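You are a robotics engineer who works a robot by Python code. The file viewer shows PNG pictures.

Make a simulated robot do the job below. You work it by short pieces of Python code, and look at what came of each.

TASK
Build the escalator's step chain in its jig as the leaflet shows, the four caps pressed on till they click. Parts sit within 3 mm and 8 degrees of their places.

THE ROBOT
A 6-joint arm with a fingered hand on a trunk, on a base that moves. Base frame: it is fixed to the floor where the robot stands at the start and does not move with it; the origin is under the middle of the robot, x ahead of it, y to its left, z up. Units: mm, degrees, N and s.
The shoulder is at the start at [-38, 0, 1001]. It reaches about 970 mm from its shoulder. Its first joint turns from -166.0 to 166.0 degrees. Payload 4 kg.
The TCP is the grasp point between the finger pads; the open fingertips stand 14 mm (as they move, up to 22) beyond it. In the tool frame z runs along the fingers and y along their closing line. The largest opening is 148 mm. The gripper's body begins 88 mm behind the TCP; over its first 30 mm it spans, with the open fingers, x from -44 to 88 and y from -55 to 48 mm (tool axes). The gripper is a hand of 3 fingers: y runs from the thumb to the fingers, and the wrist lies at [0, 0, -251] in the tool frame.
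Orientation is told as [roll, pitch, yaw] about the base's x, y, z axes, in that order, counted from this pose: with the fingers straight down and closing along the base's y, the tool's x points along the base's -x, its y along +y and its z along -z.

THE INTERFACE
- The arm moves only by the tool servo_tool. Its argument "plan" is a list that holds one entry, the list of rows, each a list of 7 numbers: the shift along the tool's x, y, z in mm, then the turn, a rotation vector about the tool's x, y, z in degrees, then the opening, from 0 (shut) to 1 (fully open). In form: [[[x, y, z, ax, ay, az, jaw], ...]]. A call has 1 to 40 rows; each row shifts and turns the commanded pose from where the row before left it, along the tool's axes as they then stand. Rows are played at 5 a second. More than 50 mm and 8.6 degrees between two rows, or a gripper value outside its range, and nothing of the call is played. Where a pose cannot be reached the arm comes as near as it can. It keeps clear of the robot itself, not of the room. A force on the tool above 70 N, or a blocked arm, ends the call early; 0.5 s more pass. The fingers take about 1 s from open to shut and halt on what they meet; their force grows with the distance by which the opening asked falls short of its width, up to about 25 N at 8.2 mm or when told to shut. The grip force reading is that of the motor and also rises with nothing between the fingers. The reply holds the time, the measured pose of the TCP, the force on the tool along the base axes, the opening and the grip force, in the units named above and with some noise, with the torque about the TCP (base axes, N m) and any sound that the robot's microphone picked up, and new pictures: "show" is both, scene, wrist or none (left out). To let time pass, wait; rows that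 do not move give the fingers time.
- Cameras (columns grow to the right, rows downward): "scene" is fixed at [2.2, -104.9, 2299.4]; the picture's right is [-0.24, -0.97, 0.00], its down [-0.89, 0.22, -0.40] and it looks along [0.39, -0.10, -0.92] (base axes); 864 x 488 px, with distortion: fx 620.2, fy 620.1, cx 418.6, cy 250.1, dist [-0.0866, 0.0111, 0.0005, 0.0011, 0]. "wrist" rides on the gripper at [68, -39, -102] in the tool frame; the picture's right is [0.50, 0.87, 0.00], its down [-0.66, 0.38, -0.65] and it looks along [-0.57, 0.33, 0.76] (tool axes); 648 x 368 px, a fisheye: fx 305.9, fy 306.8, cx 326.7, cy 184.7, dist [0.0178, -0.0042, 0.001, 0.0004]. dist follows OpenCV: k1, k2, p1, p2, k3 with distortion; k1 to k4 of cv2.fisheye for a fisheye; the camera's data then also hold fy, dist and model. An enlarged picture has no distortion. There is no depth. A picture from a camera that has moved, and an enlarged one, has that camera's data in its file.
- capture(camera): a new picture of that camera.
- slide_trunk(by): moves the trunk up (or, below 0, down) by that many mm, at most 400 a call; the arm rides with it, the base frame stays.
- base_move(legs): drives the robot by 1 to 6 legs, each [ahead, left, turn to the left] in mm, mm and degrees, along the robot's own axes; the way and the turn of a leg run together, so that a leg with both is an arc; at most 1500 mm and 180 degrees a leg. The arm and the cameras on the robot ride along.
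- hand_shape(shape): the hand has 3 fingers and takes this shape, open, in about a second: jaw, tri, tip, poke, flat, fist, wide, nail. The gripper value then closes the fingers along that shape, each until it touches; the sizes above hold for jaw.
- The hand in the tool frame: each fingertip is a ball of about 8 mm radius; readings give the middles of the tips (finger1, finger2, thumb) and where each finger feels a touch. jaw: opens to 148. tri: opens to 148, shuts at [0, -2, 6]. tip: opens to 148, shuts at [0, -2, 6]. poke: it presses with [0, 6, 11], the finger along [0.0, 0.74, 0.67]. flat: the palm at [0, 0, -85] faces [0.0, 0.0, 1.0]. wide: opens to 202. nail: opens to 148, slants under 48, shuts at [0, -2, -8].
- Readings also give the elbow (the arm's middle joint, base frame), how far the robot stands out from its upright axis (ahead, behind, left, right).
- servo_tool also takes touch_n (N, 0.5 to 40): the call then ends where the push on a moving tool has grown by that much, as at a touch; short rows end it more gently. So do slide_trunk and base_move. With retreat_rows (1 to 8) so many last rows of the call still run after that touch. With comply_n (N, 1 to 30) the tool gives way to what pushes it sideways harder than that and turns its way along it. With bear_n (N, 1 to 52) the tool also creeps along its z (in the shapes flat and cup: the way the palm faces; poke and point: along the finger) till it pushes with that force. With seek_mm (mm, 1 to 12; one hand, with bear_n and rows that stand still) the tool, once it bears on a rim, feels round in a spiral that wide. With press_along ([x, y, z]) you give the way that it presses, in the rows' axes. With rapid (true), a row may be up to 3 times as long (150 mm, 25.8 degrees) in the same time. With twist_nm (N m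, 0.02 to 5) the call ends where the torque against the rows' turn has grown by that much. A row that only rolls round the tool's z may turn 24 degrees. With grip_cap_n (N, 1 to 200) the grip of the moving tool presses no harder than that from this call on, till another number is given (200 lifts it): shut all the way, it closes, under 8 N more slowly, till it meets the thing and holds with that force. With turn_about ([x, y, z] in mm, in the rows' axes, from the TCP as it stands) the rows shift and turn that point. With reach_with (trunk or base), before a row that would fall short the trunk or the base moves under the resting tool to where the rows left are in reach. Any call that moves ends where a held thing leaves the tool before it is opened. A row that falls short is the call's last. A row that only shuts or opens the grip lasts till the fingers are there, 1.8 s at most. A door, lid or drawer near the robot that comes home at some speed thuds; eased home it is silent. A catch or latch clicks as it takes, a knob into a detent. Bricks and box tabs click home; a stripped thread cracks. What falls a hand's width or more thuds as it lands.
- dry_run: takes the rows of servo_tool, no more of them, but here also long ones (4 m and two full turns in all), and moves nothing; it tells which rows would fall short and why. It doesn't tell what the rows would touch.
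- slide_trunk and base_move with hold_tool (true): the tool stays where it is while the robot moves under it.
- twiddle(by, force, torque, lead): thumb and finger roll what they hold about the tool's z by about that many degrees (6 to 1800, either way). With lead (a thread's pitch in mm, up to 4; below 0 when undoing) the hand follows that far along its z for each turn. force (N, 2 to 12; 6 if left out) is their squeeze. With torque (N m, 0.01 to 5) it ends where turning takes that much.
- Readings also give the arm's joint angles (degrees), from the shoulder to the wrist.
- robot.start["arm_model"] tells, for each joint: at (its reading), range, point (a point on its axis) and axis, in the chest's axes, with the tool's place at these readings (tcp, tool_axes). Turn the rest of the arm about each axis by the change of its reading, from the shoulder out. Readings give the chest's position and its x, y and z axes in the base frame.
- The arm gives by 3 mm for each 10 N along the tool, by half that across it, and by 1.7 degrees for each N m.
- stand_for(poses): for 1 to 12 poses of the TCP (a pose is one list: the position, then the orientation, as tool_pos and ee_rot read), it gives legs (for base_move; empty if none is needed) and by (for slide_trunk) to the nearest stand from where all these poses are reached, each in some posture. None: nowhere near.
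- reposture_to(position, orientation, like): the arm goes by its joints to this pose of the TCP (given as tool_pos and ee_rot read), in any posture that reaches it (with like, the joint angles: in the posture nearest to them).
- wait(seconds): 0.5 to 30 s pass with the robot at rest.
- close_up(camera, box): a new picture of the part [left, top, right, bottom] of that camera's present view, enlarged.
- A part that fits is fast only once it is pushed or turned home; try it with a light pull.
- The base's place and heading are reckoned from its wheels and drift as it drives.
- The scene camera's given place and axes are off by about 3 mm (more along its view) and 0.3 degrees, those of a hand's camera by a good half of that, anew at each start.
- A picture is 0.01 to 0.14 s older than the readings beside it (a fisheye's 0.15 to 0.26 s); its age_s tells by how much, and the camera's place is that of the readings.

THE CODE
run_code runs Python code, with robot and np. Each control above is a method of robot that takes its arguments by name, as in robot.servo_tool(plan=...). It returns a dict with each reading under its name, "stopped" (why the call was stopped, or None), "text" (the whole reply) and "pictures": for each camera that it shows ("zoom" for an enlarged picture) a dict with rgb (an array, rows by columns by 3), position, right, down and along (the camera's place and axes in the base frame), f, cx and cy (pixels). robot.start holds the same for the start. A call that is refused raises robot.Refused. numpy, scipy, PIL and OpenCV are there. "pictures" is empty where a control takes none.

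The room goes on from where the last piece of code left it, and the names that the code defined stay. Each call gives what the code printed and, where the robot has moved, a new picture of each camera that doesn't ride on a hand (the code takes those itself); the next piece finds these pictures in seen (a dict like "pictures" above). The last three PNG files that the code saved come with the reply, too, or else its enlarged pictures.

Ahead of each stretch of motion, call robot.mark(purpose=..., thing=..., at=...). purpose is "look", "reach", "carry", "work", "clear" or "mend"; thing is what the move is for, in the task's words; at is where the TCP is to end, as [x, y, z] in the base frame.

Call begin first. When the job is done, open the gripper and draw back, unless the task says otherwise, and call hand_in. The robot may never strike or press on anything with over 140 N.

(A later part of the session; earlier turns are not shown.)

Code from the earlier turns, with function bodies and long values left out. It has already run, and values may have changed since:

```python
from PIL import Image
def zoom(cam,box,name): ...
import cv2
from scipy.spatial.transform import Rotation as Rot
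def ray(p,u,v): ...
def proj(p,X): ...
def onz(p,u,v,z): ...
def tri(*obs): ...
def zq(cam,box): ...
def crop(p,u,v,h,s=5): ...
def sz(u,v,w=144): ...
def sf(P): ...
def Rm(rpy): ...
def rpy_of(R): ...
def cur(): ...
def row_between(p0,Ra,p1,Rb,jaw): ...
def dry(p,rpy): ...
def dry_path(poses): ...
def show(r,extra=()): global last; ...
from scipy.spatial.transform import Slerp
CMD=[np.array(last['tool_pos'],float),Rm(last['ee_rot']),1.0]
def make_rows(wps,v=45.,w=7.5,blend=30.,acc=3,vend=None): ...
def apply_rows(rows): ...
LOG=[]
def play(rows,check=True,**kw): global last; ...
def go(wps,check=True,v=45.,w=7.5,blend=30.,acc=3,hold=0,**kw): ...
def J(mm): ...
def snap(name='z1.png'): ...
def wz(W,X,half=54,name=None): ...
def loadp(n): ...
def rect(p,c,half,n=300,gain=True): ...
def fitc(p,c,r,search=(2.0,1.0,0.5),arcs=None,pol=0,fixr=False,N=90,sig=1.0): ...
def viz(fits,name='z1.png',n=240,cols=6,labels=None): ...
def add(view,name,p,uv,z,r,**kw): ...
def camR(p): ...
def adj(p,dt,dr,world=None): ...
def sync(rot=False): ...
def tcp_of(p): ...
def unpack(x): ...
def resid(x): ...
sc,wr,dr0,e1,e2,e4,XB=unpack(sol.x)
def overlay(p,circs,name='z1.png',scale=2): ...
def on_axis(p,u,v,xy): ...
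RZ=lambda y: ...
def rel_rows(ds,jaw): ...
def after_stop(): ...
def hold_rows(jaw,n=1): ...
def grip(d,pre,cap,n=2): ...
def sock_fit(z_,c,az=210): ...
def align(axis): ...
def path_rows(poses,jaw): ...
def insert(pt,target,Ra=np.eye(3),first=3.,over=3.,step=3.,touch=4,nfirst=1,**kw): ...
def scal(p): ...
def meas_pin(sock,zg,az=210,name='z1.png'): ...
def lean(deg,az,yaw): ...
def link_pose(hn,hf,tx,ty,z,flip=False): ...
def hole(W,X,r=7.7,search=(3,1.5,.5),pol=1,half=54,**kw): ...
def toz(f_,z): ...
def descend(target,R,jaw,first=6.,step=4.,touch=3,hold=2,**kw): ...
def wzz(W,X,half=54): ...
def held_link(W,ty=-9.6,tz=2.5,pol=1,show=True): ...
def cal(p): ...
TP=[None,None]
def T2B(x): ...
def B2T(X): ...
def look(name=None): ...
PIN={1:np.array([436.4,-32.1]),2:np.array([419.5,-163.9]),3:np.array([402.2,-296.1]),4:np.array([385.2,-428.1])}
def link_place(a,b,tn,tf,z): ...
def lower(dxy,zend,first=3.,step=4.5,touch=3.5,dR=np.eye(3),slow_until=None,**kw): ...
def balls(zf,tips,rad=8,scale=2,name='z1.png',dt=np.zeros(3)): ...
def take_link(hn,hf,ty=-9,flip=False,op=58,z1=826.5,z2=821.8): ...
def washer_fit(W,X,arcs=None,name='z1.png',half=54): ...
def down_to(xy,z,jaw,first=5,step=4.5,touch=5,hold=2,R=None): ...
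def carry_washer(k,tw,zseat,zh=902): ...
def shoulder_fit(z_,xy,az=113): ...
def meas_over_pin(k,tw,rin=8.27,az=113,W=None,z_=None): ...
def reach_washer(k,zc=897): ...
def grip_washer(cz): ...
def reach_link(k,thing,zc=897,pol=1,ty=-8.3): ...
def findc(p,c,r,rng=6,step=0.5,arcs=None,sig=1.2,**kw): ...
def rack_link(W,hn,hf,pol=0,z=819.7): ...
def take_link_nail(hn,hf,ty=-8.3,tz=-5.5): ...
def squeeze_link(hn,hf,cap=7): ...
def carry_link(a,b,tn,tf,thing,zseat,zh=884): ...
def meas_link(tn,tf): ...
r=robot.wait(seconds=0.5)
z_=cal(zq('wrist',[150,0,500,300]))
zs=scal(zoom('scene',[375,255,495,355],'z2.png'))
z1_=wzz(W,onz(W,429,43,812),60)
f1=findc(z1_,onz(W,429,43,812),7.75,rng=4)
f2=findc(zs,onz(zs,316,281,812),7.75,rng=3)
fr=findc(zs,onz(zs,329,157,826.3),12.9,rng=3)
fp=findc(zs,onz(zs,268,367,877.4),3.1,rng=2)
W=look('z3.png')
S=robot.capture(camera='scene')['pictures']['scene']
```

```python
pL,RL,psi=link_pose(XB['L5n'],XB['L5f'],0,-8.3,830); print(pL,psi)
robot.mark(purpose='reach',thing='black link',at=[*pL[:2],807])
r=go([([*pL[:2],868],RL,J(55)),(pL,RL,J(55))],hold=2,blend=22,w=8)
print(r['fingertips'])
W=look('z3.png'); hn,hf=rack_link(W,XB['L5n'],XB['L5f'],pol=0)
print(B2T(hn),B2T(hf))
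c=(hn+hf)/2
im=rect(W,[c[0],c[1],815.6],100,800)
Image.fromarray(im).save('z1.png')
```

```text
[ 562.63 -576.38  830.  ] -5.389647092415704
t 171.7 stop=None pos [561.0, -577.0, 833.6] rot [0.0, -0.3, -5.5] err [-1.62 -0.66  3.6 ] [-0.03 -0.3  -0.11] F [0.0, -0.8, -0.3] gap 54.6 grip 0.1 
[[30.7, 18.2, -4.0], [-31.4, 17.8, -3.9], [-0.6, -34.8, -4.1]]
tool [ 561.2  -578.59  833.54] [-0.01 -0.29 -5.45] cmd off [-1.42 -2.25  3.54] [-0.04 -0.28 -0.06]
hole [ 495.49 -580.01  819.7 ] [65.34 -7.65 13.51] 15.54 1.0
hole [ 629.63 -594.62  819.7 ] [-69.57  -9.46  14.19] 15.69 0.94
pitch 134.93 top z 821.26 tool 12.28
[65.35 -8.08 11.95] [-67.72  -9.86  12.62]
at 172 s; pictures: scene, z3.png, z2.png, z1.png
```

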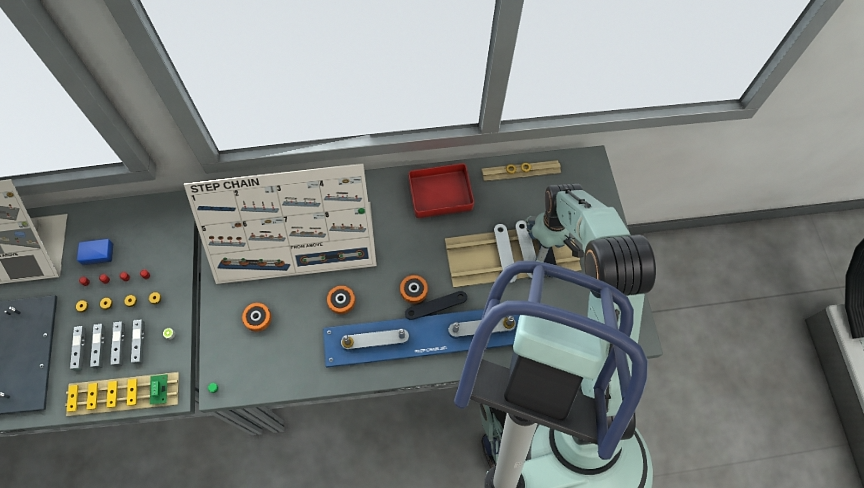

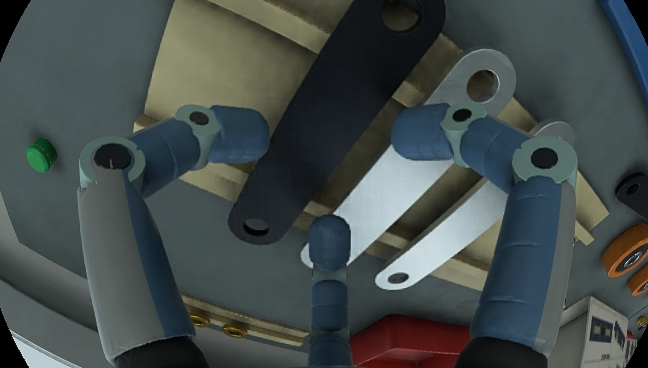

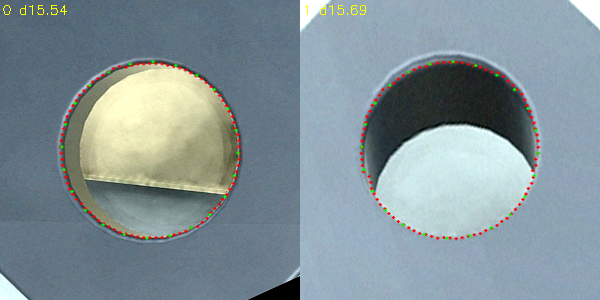

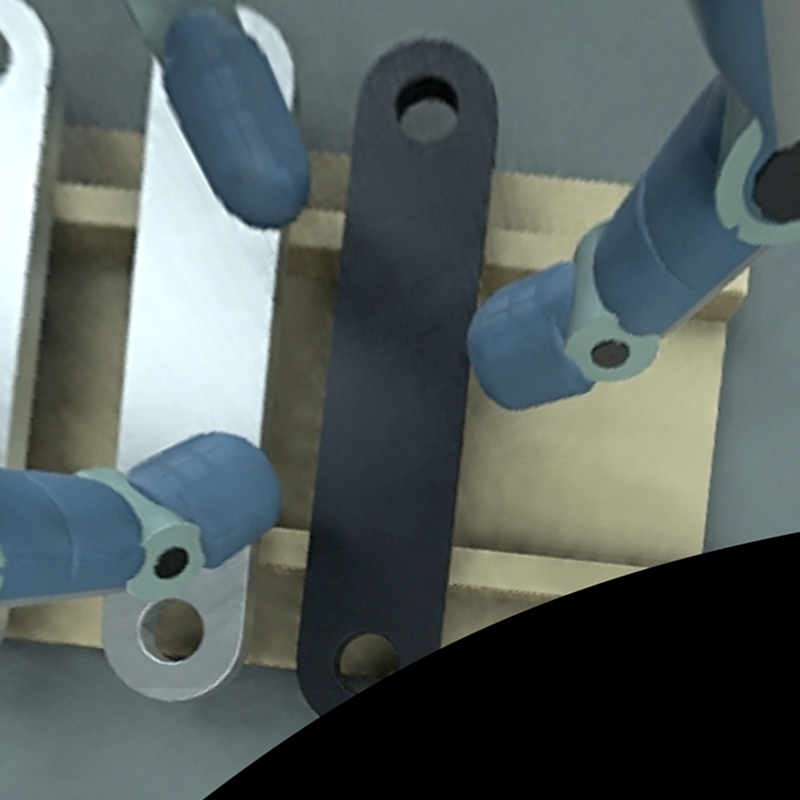

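```python
def planeview(p,origin,e1,e2,half,n=600):
    g=(np.arange(n)-(n-1)/2)*2*half/n
    X=(np.array(origin)[None,None]+g[None,:,None]*np.array(e1)[None,None]+g[:,None,None]*np.array(e2)[None,None]).reshape(-1,3)
    uv=proj(p,X).reshape(n,n,2).astype(np.float32)
    im=cv2.remap(p['rgb'],uv[...,0],uv[...,1],cv2.INTER_CUBIC); hi=max(np.percentile(im,99),30)
    return (np.clip(im/hi,0,1)**0.7*255).astype(np.uint8).copy()
z_=wzz(W,T2B([0,-45,-12]),90)
im=planeview(z_,T2B([0,-45,-12]),TP[1][:,1],TP[1][:,2],30,600)
cv2.circle(im,(int(300+(-34.8+45)*10),int(300+(-4.1+12)*10)),70,(255,0,0),1)
a=np.radians(30); e=TP[1]@np.array([-np.cos(a),-np.sin(a),0])
z2=wzz(W,T2B([45*np.cos(a),45*np.sin(a),-12]),100)
im2=planeview(z2,T2B([45*np.cos(a),45*np.sin(a),-12]),e,TP[1][:,2],30,600)
cv2.circle(im2,(int(300+(-35.7+45)*10),int(300+(-4.1+12)*10)),70,(255,0,0),1)
Image.fromarray(np.hstack([im,im2])).save('z1.png')
# rails and neighbour in tool frame, at rail top height
zr=B2T([c[0],c[1],hn[2]-5])[2]
im3=planeview(W,T2B([0,0,zr]),-TP[1][:,1],-TP[1][:,0],60,720)
for k in range(-50,51,10):
    cv2.line(im3,(355,360-k*6),(365,360-k*6),(255,255,0),1); cv2.line(im3,(360-k*6,355),(360-k*6,365),(255,255,0),1)
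Image.fromarray(im3).save('z2.png'); print(zr)
```

```text
17.283696867093116
at 172 s; pictures: z1.png, z2.png
```

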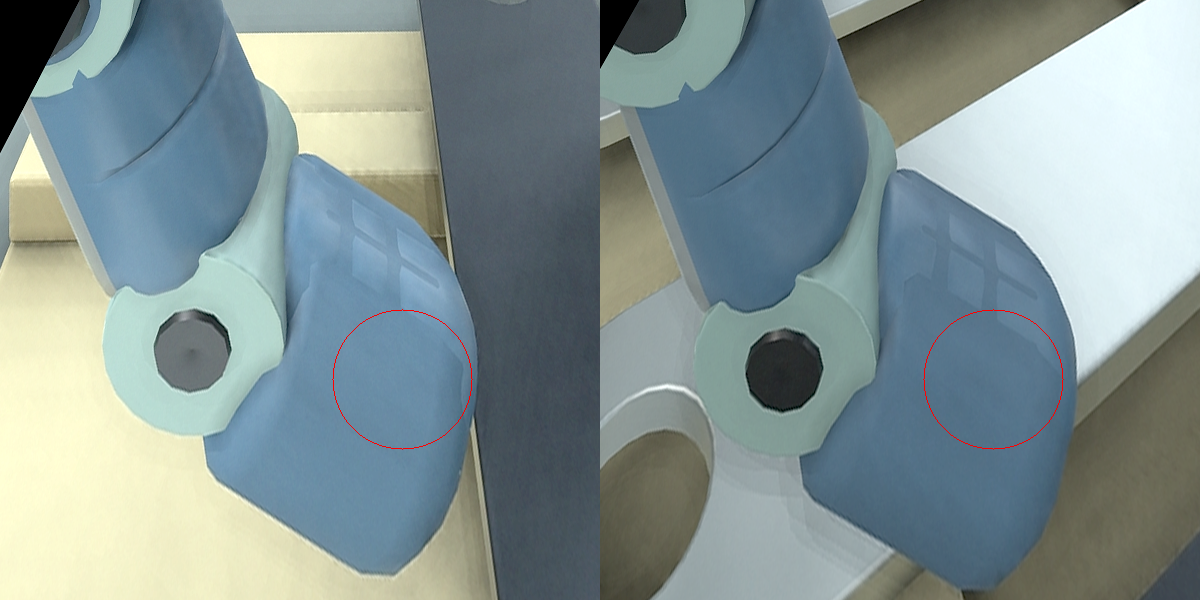

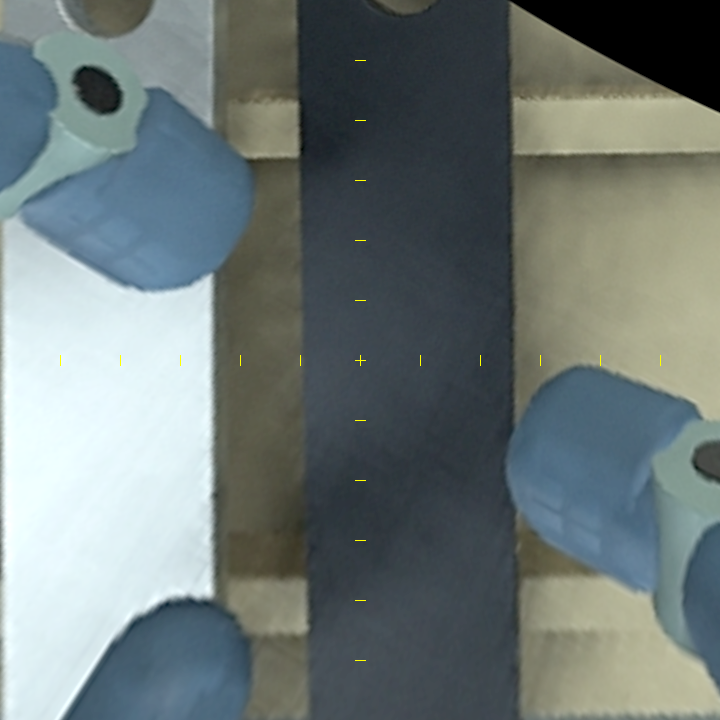

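```python
def take_link2(hn,hf,tys=(-7.2,-6.3,-5.4),tz=-7.5,cap=3):
    z=hn[2]+tz; P=[link_pose(hn,hf,0,ty,z) for ty in tys]; RL=P[0][1]
    dR=Rot.from_rotvec([0,0,Rot.from_matrix(RL@TP[1].T).as_rotvec()[2]]).as_matrix(); Rn=dR@CMD[1]
    drop=CMD[0][2]-z
    poses=[(P[0][0]+[0,0,drop-2],Rn),(P[0][0]+[0,0,(drop+4.5)/2],Rn),(P[0][0]+[0,0,6.5],Rn),(P[1][0]+[0,0,3.4],Rn),(P[2][0],Rn)]
    rows=path_rows(poses,J(55)); rows[3][6]=J(51); rows[4][6]=J(47)
    rows+=hold_rows(J(42),3)
    r=play(rows,touch_n=9,grip_cap_n=cap); print(r['fingertips'],r.get('touch'),r.get('mean force'))
    if r['stopped']: after_stop()
    W=look('z3.png'); hn,hf=rack_link(W,hn,hf,z=hn[2]); print(B2T(hn),B2T(hf)); return hn,hf
hn,hf=take_link2(hn,hf)
```

```text
t 174.1 stop=None pos [563.2, -580.0, 814.5] rot [0.0, -0.3, -6.1] err [1.03 2.27 0.74] [-0.03 -0.3   0.06] F [-0.6, -0.3, 0.6] gap 46.1 grip 2.9 
[[24.0, 14.9, -8.3], [-25.1, 15.1, -9.2], [0.1, -30.9, -9.0]] [[24.0, 7.3, -2.8], [-23.6, 9.2, -2.8], [-0.4, -24.8, -4.5]] [-0.06, 0.17, 0.46]
tool [ 562.35 -581.06  813.4 ] [ 0.   -0.25 -6.01] cmd off [ 0.18  1.21 -0.36] [-0.02 -0.25  0.15]
hole [ 494.92 -583.65  821.26] [66.76 -9.64 -8.15] 15.22 1.0
hole [ 626.15 -596.51  821.26] [-65.1   -8.69  -7.57] 15.68 0.97
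pitch 131.86 top z 820.38 tool -6.98
[66.76 -9.35 -7.28] [-66.32  -8.4   -6.69]
at 174 s; pictures: scene, z3.png, z2.png
```

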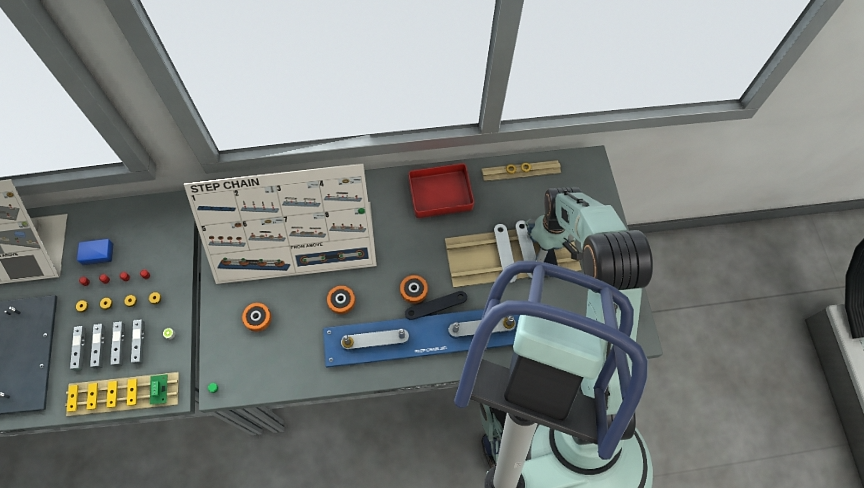

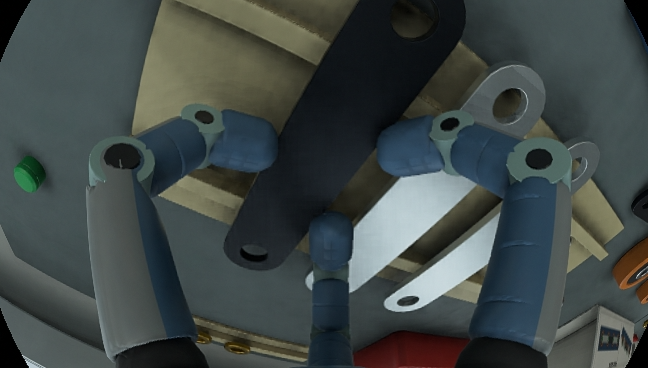

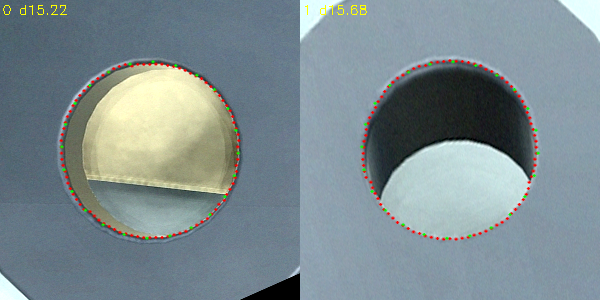

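```python
r=play([[0,0,0.8,0,0,0,J(49)],[0,0,1.8,0,0,0,J(49)],[0,0,0,0,0,0,J(49)]]+hold_rows(0,5),grip_cap_n=10); print(r['fingertips'],r.get('touch'),r.get('mean force'))
W=look('z3.png'); hn,hf=rack_link(W,hn,hf,z=hn[2]); tn,tf=B2T(hn),B2T(hf); print(tn,tf)
```

```text
t 176.3 stop=None pos [563.2, -581.0, 813.5] rot [0.1, -0.5, -6.0] err [0.85 0.06 2.7 ] [ 0.05 -0.51  0.16] F [1.2, 0.6, 3.7] gap 38.4 grip 1.1 
[[23.1, 12.9, -8.0], [-16.8, 11.9, -7.5], [0.0, -34.1, -7.4]] [[25.6, 11.0, -7.2], [-17.2, 6.3, -6.5], [1.2, -28.1, -6.8]] [0.14, 0.36, 3.43]
tool [ 563.87 -580.24  811.76] [ 0.08 -0.43 -6.16] cmd off [1.52 0.82 0.96] [ 0.04 -0.44 -0.01]
hole [ 495.43 -584.5   820.38] [ 67.53 -11.57  -9.15] 15.34 1.0
hole [ 627.76 -598.09  820.38] [-65.5  -10.87  -8.14] 15.47 0.92
pitch 133.03 top z 820.34 tool -8.57
[ 67.52 -11.55  -9.1 ] [-65.55 -10.85  -8.09]
at 176 s; pictures: scene, z3.png, z2.png
```

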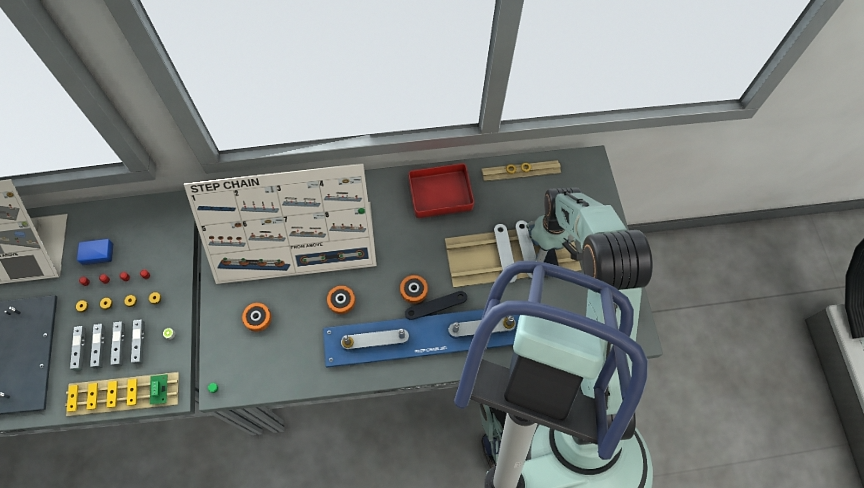

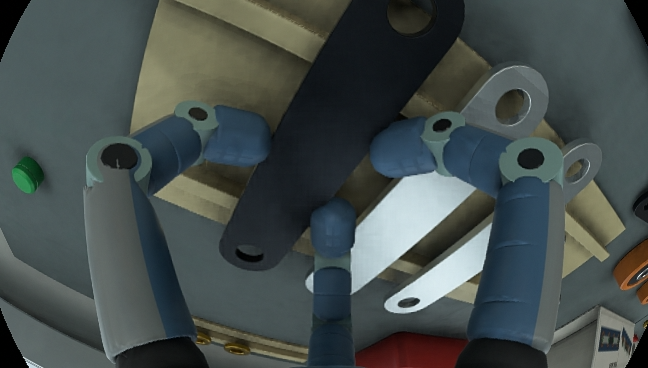

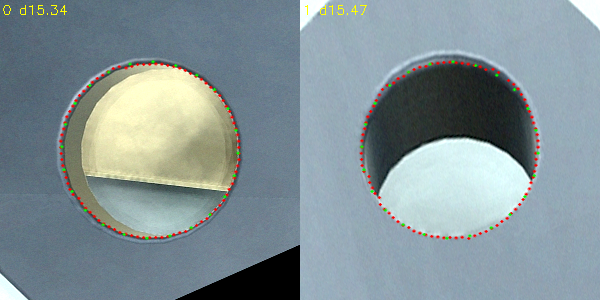

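```python
print(r['text'])
r=robot.wait(seconds=0.5); print(r['text'])
```

```text
time: 176.3
tool_pos: [563.2, -581.0, 813.5]
ee_rot: [0.1, -0.5, -6.0]
force: [1.2, 0.6, 3.7]
mean force: [0.14, 0.36, 3.43]
wrist_torque: [0.0, -0.07, -0.01]
finger_gap: 38.4
grasp_force: 1.1
shape: nail
fingertips: [[23.1, 12.9, -8.0], [-16.8, 11.9, -7.5], [0.0, -34.1, -7.4]]
touch: [[25.6, 11.0, -7.2], [-17.2, 6.3, -6.5], [1.2, -28.1, -6.8]]
joint angles: [8.4, 17.5, 0.0, 113.0, 2.9, 37.8, -94.8]
elbow: [319.6, -534.3, 1311.4]
joints allow a turn about the tool's z of: [260.0, -80.0]
trunk travel left (down, up): [-150.0, 167.0]
robot x, y, heading: [144.5, -517.6, -0.3]
stands out: [485.0, 316.0, 358.0, 260.0]
chest position: [80.0, -514.2, 1006.4]
chest axes: [[0.9806, -0.0051, -0.1959], [0.0052, 1.0, 0.0], [0.1959, -0.001, 0.9806]]
time: 176.8
tool_pos: [563.4, -580.5, 811.4]
ee_rot: [0.1, -0.3, -6.0]
force: [0.4, -0.7, 2.0]
mean force: [0.39, -0.33, 2.4]
wrist_torque: [0.02, 0.02, -0.01]
finger_gap: 37.5
grasp_force: 9.7
shape: nail
fingertips: [[17.5, 12.1, -9.1], [-11.9, 11.0, -8.9], [0.4, -33.2, -6.8]]
touch: [[17.6, 6.2, -4.9], [-11.8, 5.2, -6.5], [-0.1, -27.5, -7.4]]
joint angles: [8.5, 17.6, 0.0, 113.0, 2.8, 37.9, -94.8]
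elbow: [322.8, -536.6, 1308.6]
trunk travel left (down, up): [-150.0, 167.0]
robot x, y, heading: [144.5, -517.6, -0.3]
stands out: [483.0, 316.0, 358.0, 260.0]
chest position: [80.0, -514.3, 1006.4]
chest axes: [[0.9806, -0.0051, -0.196], [0.0052, 1.0, 0.0], [0.1959, -0.0011, 0.9806]]
at 177 s; pictures: scene
```

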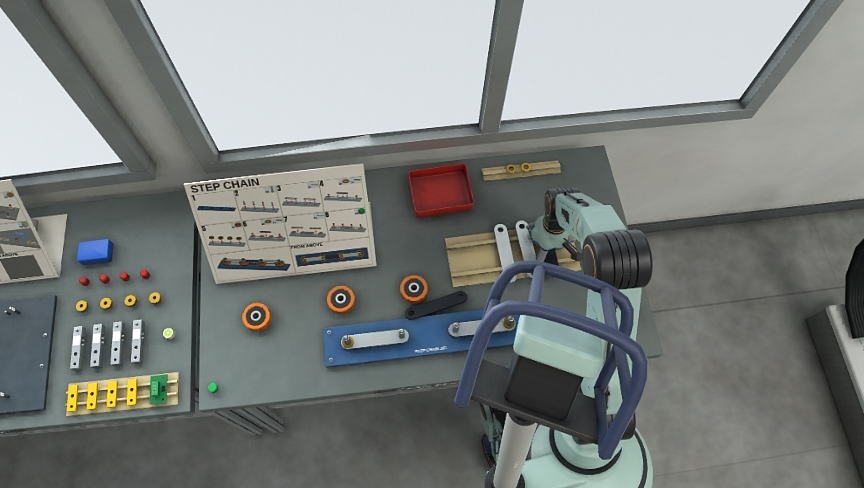

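```python
robot.mark(purpose='carry',thing='black link',at=[420,-230,822])
r=play(rel_rows([[0,0,2],[0,0,4],[0,0,5],[0,0,3]],0)+hold_rows(0,2),grip_cap_n=9); print(r['fingertips'],r.get('touch'),r.get('mean force'))
W=look('z3.png'); hn,hf=rack_link(W,T2B(tn),T2B(tf),z=T2B((tn+tf)/2)[2]); tn,tf=B2T(hn),B2T(hf); print(tn,tf)
```

```text
t 178.1 stop=None pos [562.3, -580.0, 823.5] rot [0.1, -0.3, -6.0] err [-1.57  0.24 -2.26] [ 0.07 -0.31  0.16] F [0.0, -0.2, -1.8] gap 36.6 grip 8.9 
[[14.7, 10.0, -10.9], [-9.8, 9.1, -11.3], [0.3, -32.8, -5.8]] [[13.8, 2.9, -8.0], [-9.5, 3.2, -7.6], [0.4, -28.6, 1.6]] [0.06, 0.31, -1.93]
tool [ 563.56 -581.8   824.  ] [ 0.08 -0.29 -6.05] cmd off [-0.32 -1.56 -1.77] [ 0.05 -0.29  0.1 ]
hole [ 493.81 -588.57  832.57] [ 68.6  -14.07  -8.94] 15.31 1.0
hole [ 622.57 -599.92  832.57] [-60.64 -11.79  -8.29] 16.0 0.9
pitch 129.26 top z 829.82 tool -5.82
[ 68.66 -13.32  -6.18] [-64.43 -10.96  -5.51]
at 178 s; pictures: scene, z3.png, z2.png
```

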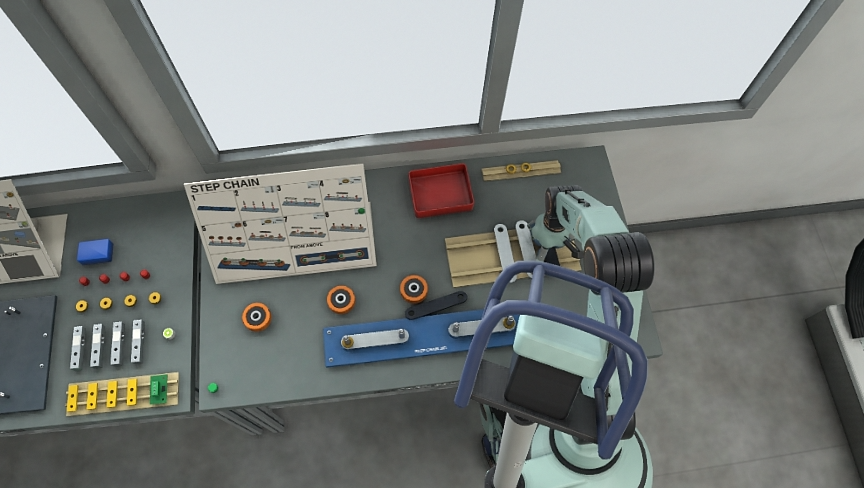

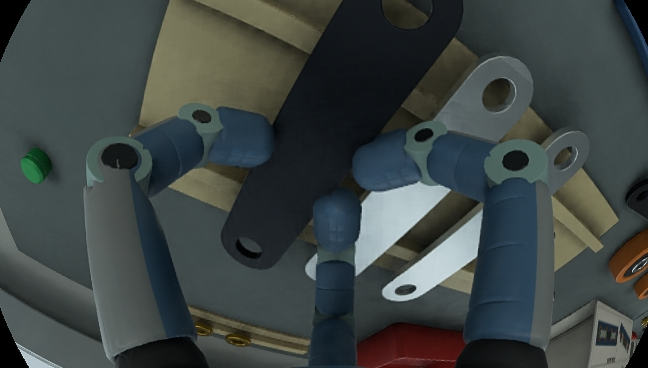

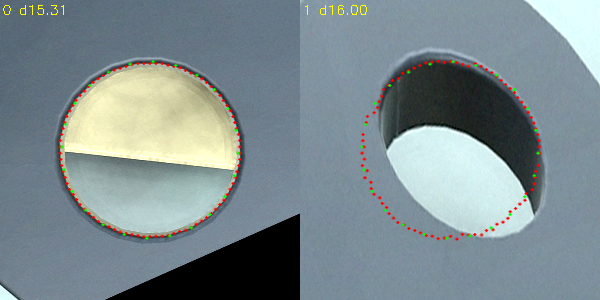

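```python
robot.mark(purpose='mend',thing='black link',at=[563,-586,812])
r=play(rel_rows([[0,0,-3],[0,0,-3],[0,0,-2.5],[0,0,-1.5]],0)+rel_rows([[-0.3,-3.5,0]],J(54))+hold_rows(J(54),2),touch_n=10)
print(r['fingertips'],r.get('touch'),r.get('mean force'))
if r['stopped']: after_stop()
W=look('z3.png'); hn,hf=rack_link(W,[494.5,-587,820.4],[627.5,-600,820.4],z=820.4); tn,tf=B2T(hn),B2T(hf); print(tn,tf)
```

```text
t 180.0 stop=None pos [562.2, -584.6, 814.3] rot [0.0, -0.2, -6.0] err [-1.06  0.7   0.3 ] [-0.02 -0.2   0.16] F [0.5, -0.3, 0.0] gap 52.3 grip 0.1 
[[30.0, 17.5, -4.6], [-29.2, 17.8, -4.7], [-0.1, -34.3, -6.3]] [[35.3, 15.6, 0.6], [-35.2, 16.0, 1.0], None] [0.54, -0.46, 1.21]
tool [ 562.46 -583.79  814.25] [ 0.02 -0.2  -5.99] cmd off [-0.8   1.5   0.26] [ 0.   -0.2   0.17]
hole [ 493.76 -584.43  820.4 ] [68.24 -7.79 -6.39] 15.46 1.0
hole [ 626.88 -599.55  820.4 ] [-65.73  -8.95  -5.92] 15.64 0.91
pitch 133.97 top z 821.02 tool -6.77
[68.23 -8.01 -7.01] [-64.89  -9.16  -6.54]
at 180 s; pictures: scene, z3.png, z2.png
```

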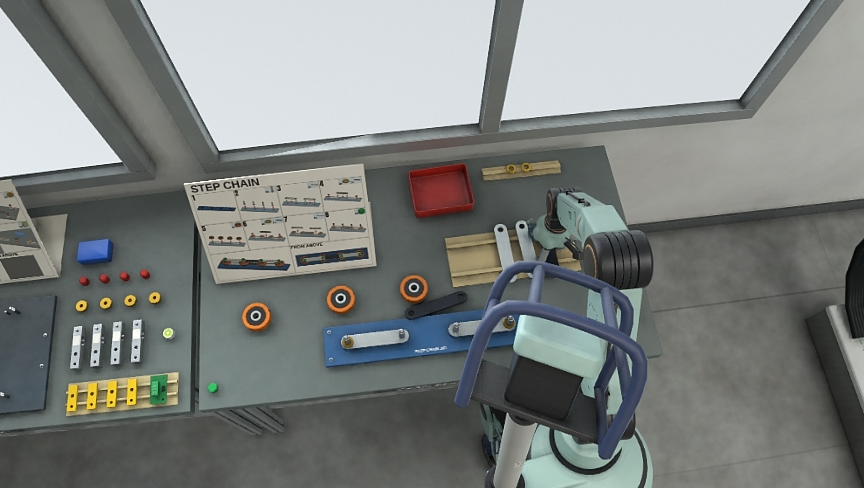

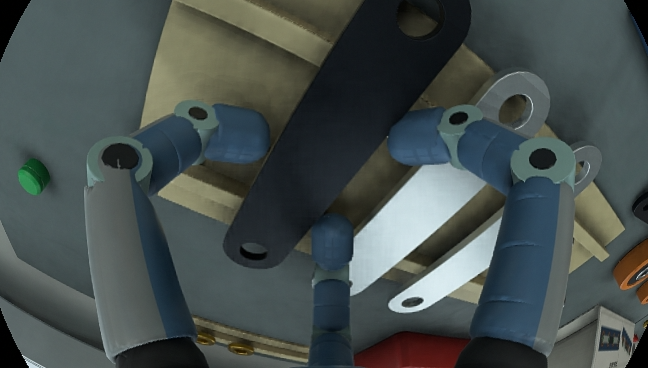

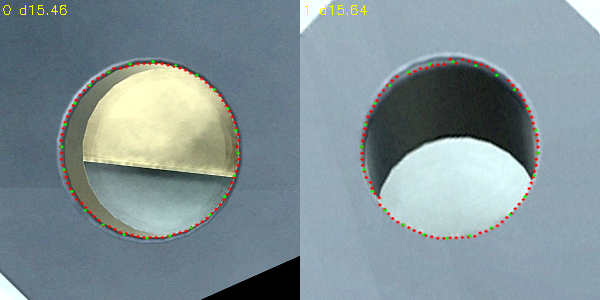

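```python
r=play([[0.6,0,1.0,0,0,0,J(49)],[0.5,0,1.6,0,0,0,J(45)]]+hold_rows(J(35),5),grip_cap_n=6.5); print(r['fingertips'],r.get('touch'),r.get('mean force'))
W=look('z3.png'); hn,hf=rack_link(W,hn,hf,z=hn[2]); tn,tf=B2T(hn),B2T(hf); print(tn,tf)
```

```text
t 181.6 stop=None pos [562.1, -584.9, 812.0] rot [0.1, -0.3, -6.0] err [ 0.73 -1.22  0.35] [ 0.07 -0.31  0.16] F [-0.1, -0.6, 0.3] gap 44.4 grip 6.8 
[[21.4, 14.8, -8.8], [-22.1, 14.9, -8.4], [-0.7, -31.3, -7.4]] [[22.3, 9.3, -6.9], [-21.8, 8.5, -7.0], [0.5, -24.5, -6.9]] [0.15, -0.68, 0.19]
tool [ 560.68 -586.35  811.11] [ 0.05 -0.24 -5.9 ] cmd off [-0.69 -2.67 -0.54] [ 0.02 -0.24  0.25]
hole [ 492.01 -587.46  821.02] [ 68.15  -8.16 -10.19] 15.25 1.0
hole [ 623.27 -602.18  821.02] [-63.93  -9.31  -9.65] 15.62 0.98
pitch 132.08 top z 820.32 tool -9.2
[68.16 -7.91 -9.49] [-64.95  -9.06  -8.94]
at 182 s; pictures: scene, z3.png, z2.png
```

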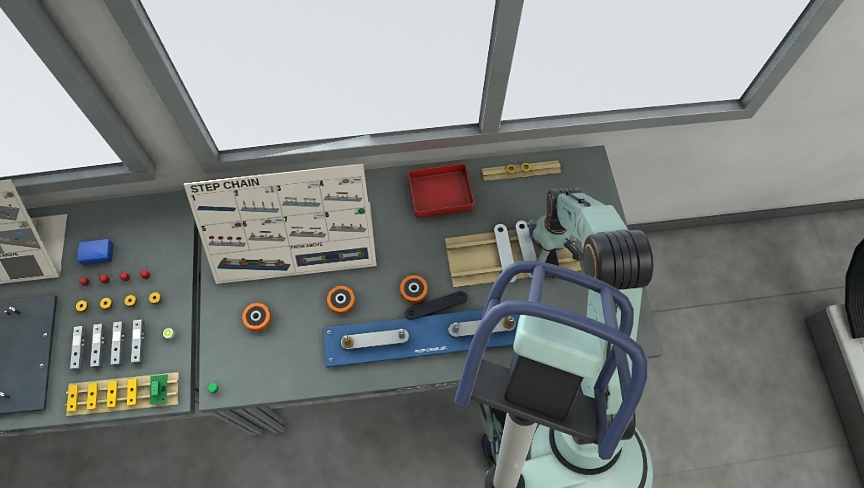

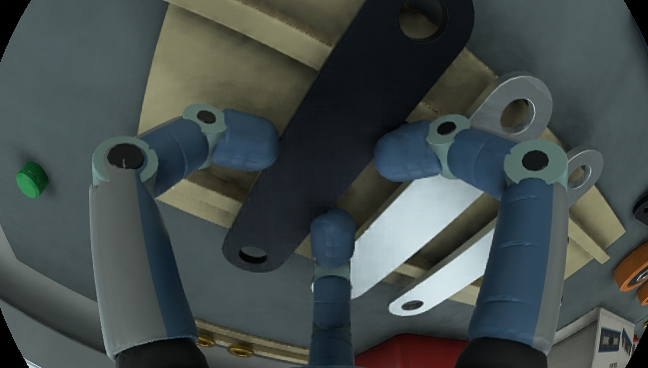

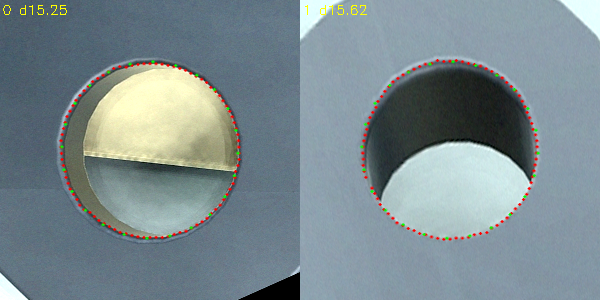

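```python
r=play([[0,0,0,0,0,0,J(48)],[0,0,2.5,0,0,0,J(48)],[0,0,0,0,0,0,J(48)]]+hold_rows(J(35),4),grip_cap_n=6.5); print(r['fingertips'],r.get('touch'),r.get('mean force'))
W=look('z3.png'); hn,hf=rack_link(W,hn,hf,z=hn[2]); tn,tf=B2T(hn),B2T(hf); print(tn,tf)
JL=J(35)
if r['grasp_force']>5 and r.get('touch') and all(t is not None for t in r['touch']) and min(abs(r['fingertips'][0][0]),abs(r['fingertips'][1][0]))>19:
    robot.mark(purpose='carry',thing='black link',at=[420,-230,822])
    r=play(rel_rows([[0,0,2],[0,0,4],[0,0,6],[0,0,4]],JL)+hold_rows(JL,2)); print(r['fingertips'],r.get('touch'),r.get('mean force'))
    W=look('z3.png'); hn,hf=rack_link(W,T2B(tn),T2B(tf),z=T2B((tn+tf)/2)[2]); tn,tf=B2T(hn),B2T(hf); print(tn,tf)
```

```text
t 183.5 stop=None pos [562.3, -585.0, 810.5] rot [0.1, -0.2, -5.9] err [1.62 1.35 1.89] [ 0.08 -0.21  0.26] F [-0.5, -0.3, 0.7] gap 44.4 grip 7.1 
[[22.8, 13.7, -8.9], [-20.5, 13.6, -10.2], [0.0, -31.4, -7.8]] [[23.7, 8.2, -9.1], [-21.2, 7.9, -9.0], [0.7, -26.6, -7.6]] [-0.44, -0.21, 2.49]
tool [ 561.98 -584.5   810.2 ] [ 0.19 -0.14 -5.99] cmd off [1.3  1.85 1.59] [ 0.17 -0.16  0.16]
hole [ 493.69 -586.36  820.32] [ 67.7   -8.94 -10.31] 15.41 1.0
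hole [ 626.67 -600.92  820.32] [-66.07  -9.55  -9.99] 15.56 0.9
pitch 133.78 top z 820.78 tool -10.58
[ 67.7   -9.1  -10.77] [-65.42  -9.71 -10.45]
t 184.8 stop=None pos [562.7, -583.4, 825.6] rot [0.1, -0.3, -6.0] err [ 0.72  1.1  -0.6 ] [ 0.07 -0.31  0.16] F [-0.4, 0.2, -2.2] gap 43.5 grip 6.7 
[[21.0, 14.2, -9.6], [-20.5, 13.6, -10.2], [-0.4, -30.8, -8.3]] [[21.3, 7.9, -5.7], [-20.8, 7.9, -6.0], [0.0, -25.8, -7.7]] [0.08, -0.05, -1.52]
tool [ 562.45 -583.91  825.79] [ 0.   -0.24 -6.04] cmd off [ 0.47  0.59 -0.41] [-0.02 -0.24  0.11]
hole [ 494.1  -585.6   836.39] [ 67.74  -8.87 -10.89] 15.19 1.0
hole [ 625.24 -600.46  836.39] [-64.23  -9.86 -10.33] 15.46 0.91
pitch 131.98 top z 835.62 tool -9.83
[ 67.76  -8.62 -10.12] [-65.33  -9.62  -9.56]
at 185 s; pictures: scene, z3.png, z2.png
```

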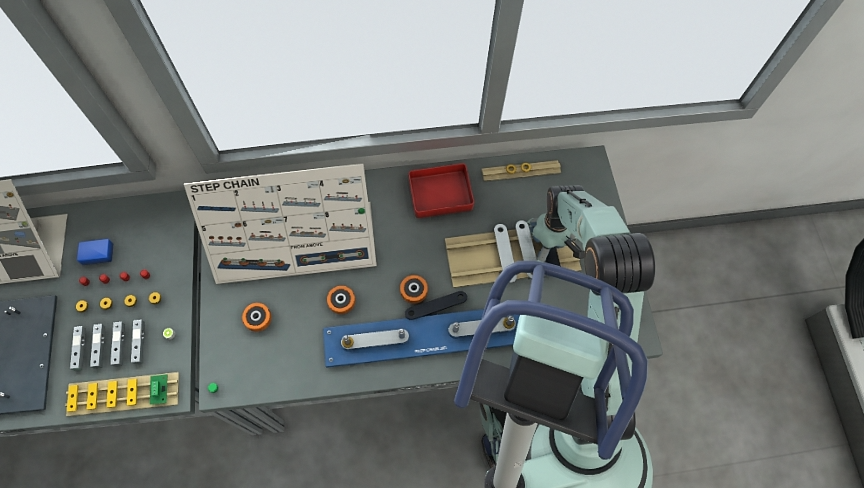

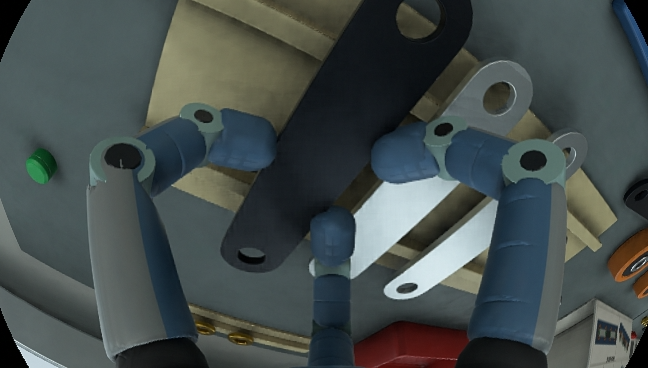

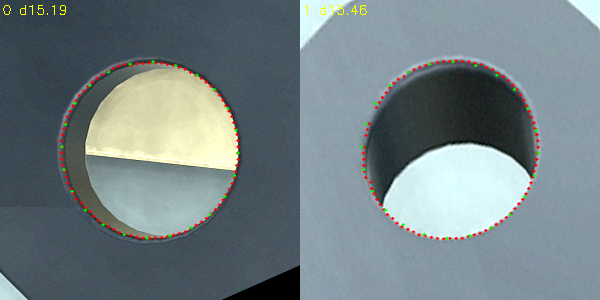

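```python
def carry_link2(a,b,tn,tf,thing,zseat,jaw,v=24,w=4.6,clear=7):
    zb=(tn[2]+tf[2])/2+5
    zh=877.4+clear+zb
    pH,RH,psi=link_place(a,b,tn,tf,zh); print(pH,psi)
    robot.mark(purpose='carry',thing=thing,at=[*pH[:2],zseat+zb])
    p0=CMD[0]; S_=Slerp([0,1],Rot.from_matrix([CMD[1],RH]))
    p1=p0+(pH-p0)*0.12; p1[2]=zh+6
    r=go([(p1,S_([0.1]).as_matrix()[0],jaw),([*pH[:2],zh+10],RH,jaw),(pH,RH,jaw)],hold=2,v=v,w=w,blend=22,acc=4)
    print(r['fingertips'],r.get('touch'),r.get('mean force'))
    assert not r['stopped']
CMD[2]=JL
carry_link2(2,3,tn,tf,'black link',828,JL)
W,zn,zf,fn,ff=meas_link(tn,tf)
```

```text
[ 420.9  -233.07  879.56] -97.0217682479026
t 190.3 stop=None pos [422.1, -232.2, 876.3] rot [0.1, -0.1, -97.1] err [ 1.18  0.92 -3.26] [-0.11 -0.09 -0.08] F [0.8, 0.0, -2.3] gap 43.6 grip 6.6 
[[21.0, 14.2, -9.6], [-20.5, 13.6, -10.2], [-0.4, -30.8, -8.3]] [[21.0, 7.9, -5.9], [-20.0, 8.3, -4.9], [0.6, -25.4, -7.7]] [0.06, 0.2, -2.17]
tool [ 421.11 -234.03  876.27] [  0.08  -0.18 -97.1 ] cmd off [ 0.19 -0.91 -3.3 ] [-0.18 -0.06 -0.08]
[ 421.08 -165.69  886.16] [ 67.78  -8.47 -10.12] 15.26 1.0
[ 403.37 -297.2   886.01] [-64.91  -9.79  -9.56] 15.13 1.0
pitch 132.69898504673475
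at 190 s; pictures: scene, z3.png, z2.png
```

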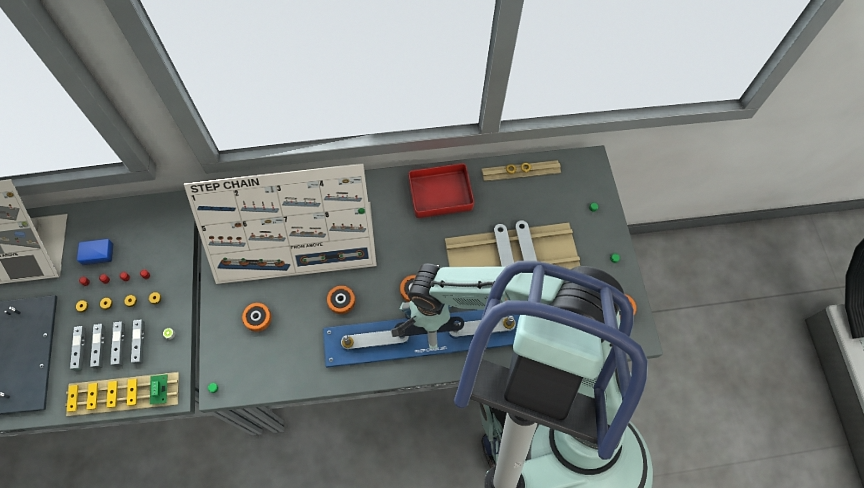

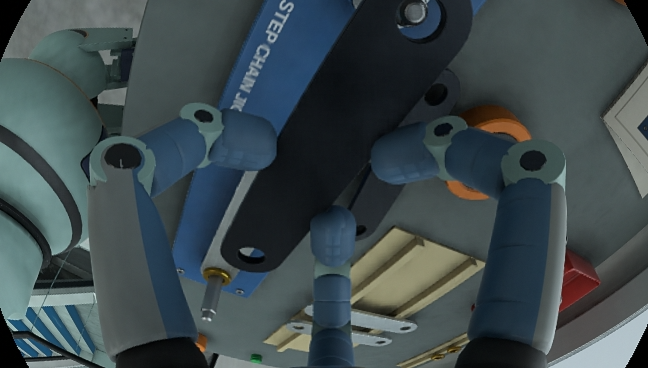

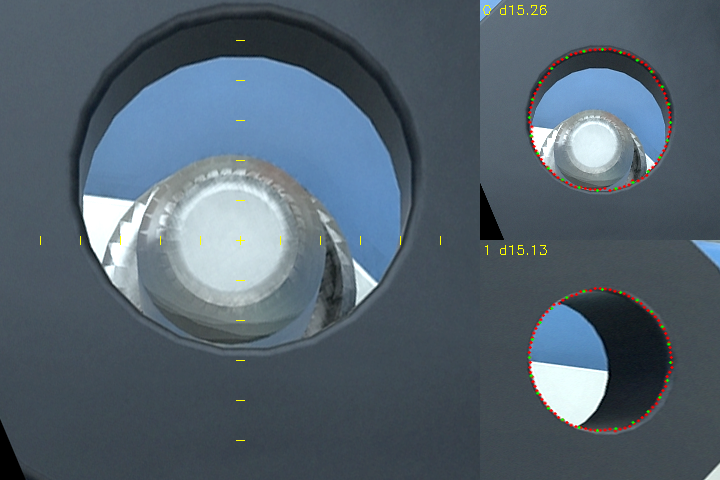

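```python
def lower(dxy,zend,first=3.,step=4.5,touch=3.5,dR=np.eye(3),slow_until=None,jaw=None,**kw):
    jaw=CMD[2] if jaw is None else jaw
    p=CMD[0]+[dxy[0],dxy[1],-first]; Rn=dR@CMD[1]; poses=[(p.copy(),Rn)]
    while p[2]>zend+1e-6:
        st_=3. if (slow_until is not None and p[2]>slow_until) or p[2]-zend<7 else step
        p=p-[0,0,min(st_,p[2]-zend)]; poses.append((p.copy(),Rn))
    r=play(path_rows(poses,jaw),touch_n=touch,**kw)
    if r['stopped']: after_stop()
    print(r['fingertips'],r.get('touch'))
    return r
r=lower([-0.15,0.35],820.5,first=2,slow_until=861,jaw=JL)
W=look('z3.png')
```

```text
t 194.0 stop=stopped in row 15: the force on the tool changed by as much as was asked; the commanded pose now lies on the row's line, as far along as the tool got pos [421.2, -230.9, 825.0] rot [0.1, -0.1, -97.1] err [0.24 2.78 4.5 ] [-0.11 -0.09 -0.08] F [0.7, 0.8, -1.8] gap 43.6 grip 6.9 
[[21.0, 14.2, -9.6], [-19.4, 14.0, -9.7], [-0.4, -30.8, -8.3]] [[19.6, 7.6, -5.6], [-19.9, 7.7, -6.7], [0.5, -26.1, -8.1]]
tool [ 419.67 -233.96  823.29] [  0.08  -0.12 -97.15] cmd off [-1.29 -0.28 -1.71] [-0.13 -0.07 -0.13]
at 194 s; pictures: scene, z3.png
```

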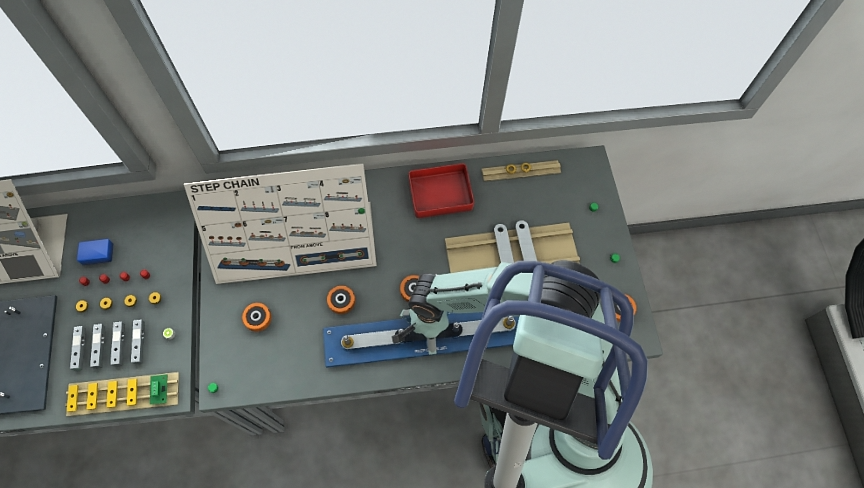

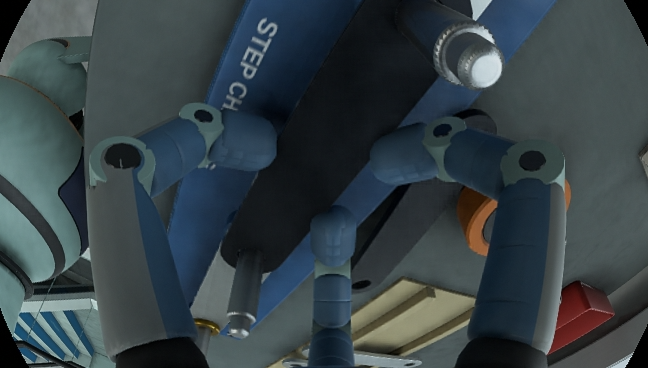

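```python
Y=-97
P={'r1':[555,178,820,0,0,-60],'r1up':[555,178,905,0,0,-60],'w3':[809,-614.6,813,0,0,Y],'w2':[814,-572.7,813,0,0,Y],'w3up':[809,-614.6,850,0,0,Y],
'p4':[386.3,-428.6,856,0,0,Y],'p4up':[386.3,-428.6,905,0,0,Y],'m34':[403.6,-363.6,858,0,0,Y],'p3':[403.4,-296.5,880,0,0,Y],'A':[650,-757,812,0,0,Y],'B':[493,-760,812,0,0,Y],'r4':[359,-722,820,0,0,Y]}
for ks in (['r1','r1up','w3','w2','w3up','p4','p4up','m34','p3','A','B'],['r1','r1up'],['r1','r1up','w3','w2'],['r4'],['r1','r1up','p4','p4up','m34']):
    r_=robot.stand_for(poses=[[float(x) for x in P[k]] for k in ks]); print(ks,r_.get('legs'),r_.get('by'),r_['text'][:200])
print(dry([555,178,820],[0,0,-60]))
print(dry([359,-722,820],[0,0,-97]))
```

```text
['r1', 'r1up', 'w3', 'w2', 'w3up', 'p4', 'p4up', 'm34', 'p3', 'A', 'B'] None None legs: None
by: None
['r1', 'r1up'] [[75.0, 300.0, 0.0]] 0.0 legs: [[75.0, 300.0, 0.0]]
by: 0.0
['r1', 'r1up', 'w3', 'w2'] None None legs: None
by: None
['r4'] [] 0.0 legs: []
by: 0.0
['r1', 'r1up', 'p4', 'p4up', 'm34'] [[75.0, 300.0, 0.0]] 0.0 legs: [[75.0, 300.0, 0.0]]
by: 0.0
would fall short: row 1 (row 1: the arm is stretched; short by 104.0 mm and 9.0 degrees; no clear posture reaches the last pose from here; it does with the base 141.0 mm ahead and 141.0 to the left; with reach_with the robot looks for a place from which the rows are in reach)
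fingertips at the last pose, as now bent (base frame): [[557.0, 201.0, 829.0], [577.0, 166.0, 830.0], [528.0, 161.0, 827.0]]
every row is in reach
fingertips at the last pose, as now bent (base frame): [[375.0, -705.0, 830.0], [370.0, -745.0, 830.0], [328.0, -720.0, 828.0]]
at 194 s; pictures: scene
```

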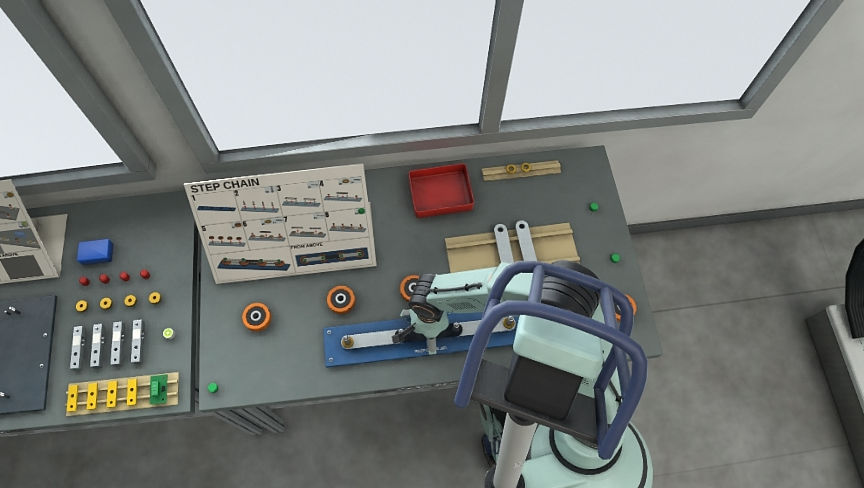

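```python
robot.mark(purpose='clear',thing='black link',at=[*CMD[0][:2],880])
r=play(hold_rows(J(56),2)); print(r['fingertips'],r.get('touch'))
RR=RZ(-25)
X=XB['r3']
robot.mark(purpose='reach',thing='roller',at=[*X[:2],818])
p0=CMD[0].copy()
r=go([(p0+[0,0,35],CMD[1],J(56)),(p0+[25,2,66],RZ(-88),J(62)),([*X[:2],875],RR,J(86)),([*X[:2],846],RR,J(86))],hold=2,blend=20,w=8,v=42)
print(r['fingertips'])
W=look('z3.png')
z_=wzz(W,X,100); fo=findc(z_,X,13,rng=5); fi=fitc(z_,fo['c'],7.6,search=(1.2,.6,.3))
for f_ in (fo,fi): print(f_['c'],B2T(f_['c']),round(2*f_['r'],2),round(f_['inl'],2))
overlay(z_,[(fo['c'],fo['r']),(fi['c'],fi['r'],(0,255,0)),(fo['c']-[0,0,1],35,(0,255,255))],'z2.png',1.5)
```

```text
t 195.4 stop=None pos [421.2, -230.9, 825.0] rot [0.1, -0.1, -97.1] err [1.53 3.06 1.71] [-0.11 -0.09 -0.08] F [-0.5, 1.0, 0.5] gap 55.8 grip 0.1 
[[31.9, 17.5, -3.3], [-31.9, 17.0, -2.8], [0.4, -35.4, -2.8]] None
t 198.5 stop=None pos [536.9, -223.7, 849.4] rot [0.0, -0.3, -24.8] err [0.74 1.46 3.4 ] [-0.13 -0.27  0.2 ] F [0.2, -0.6, 0.1] gap 84.8 grip 0.2 
[[44.0, 25.9, 6.2], [-43.4, 25.5, 6.2], [0.7, -50.4, 5.8]]
tool [ 536.4  -223.74  848.1 ] [  0.03  -0.23 -24.91] cmd off [0.24 1.42 2.1 ] [-0.07 -0.22  0.09]
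[ 536.44 -224.05  826.27] [-0.08 -0.27 21.83] 25.72 1.0
[ 536.44 -224.05  826.27] [-0.08 -0.28 21.83] 16.62 1.0
at 199 s; pictures: scene, z3.png, z2.png
```

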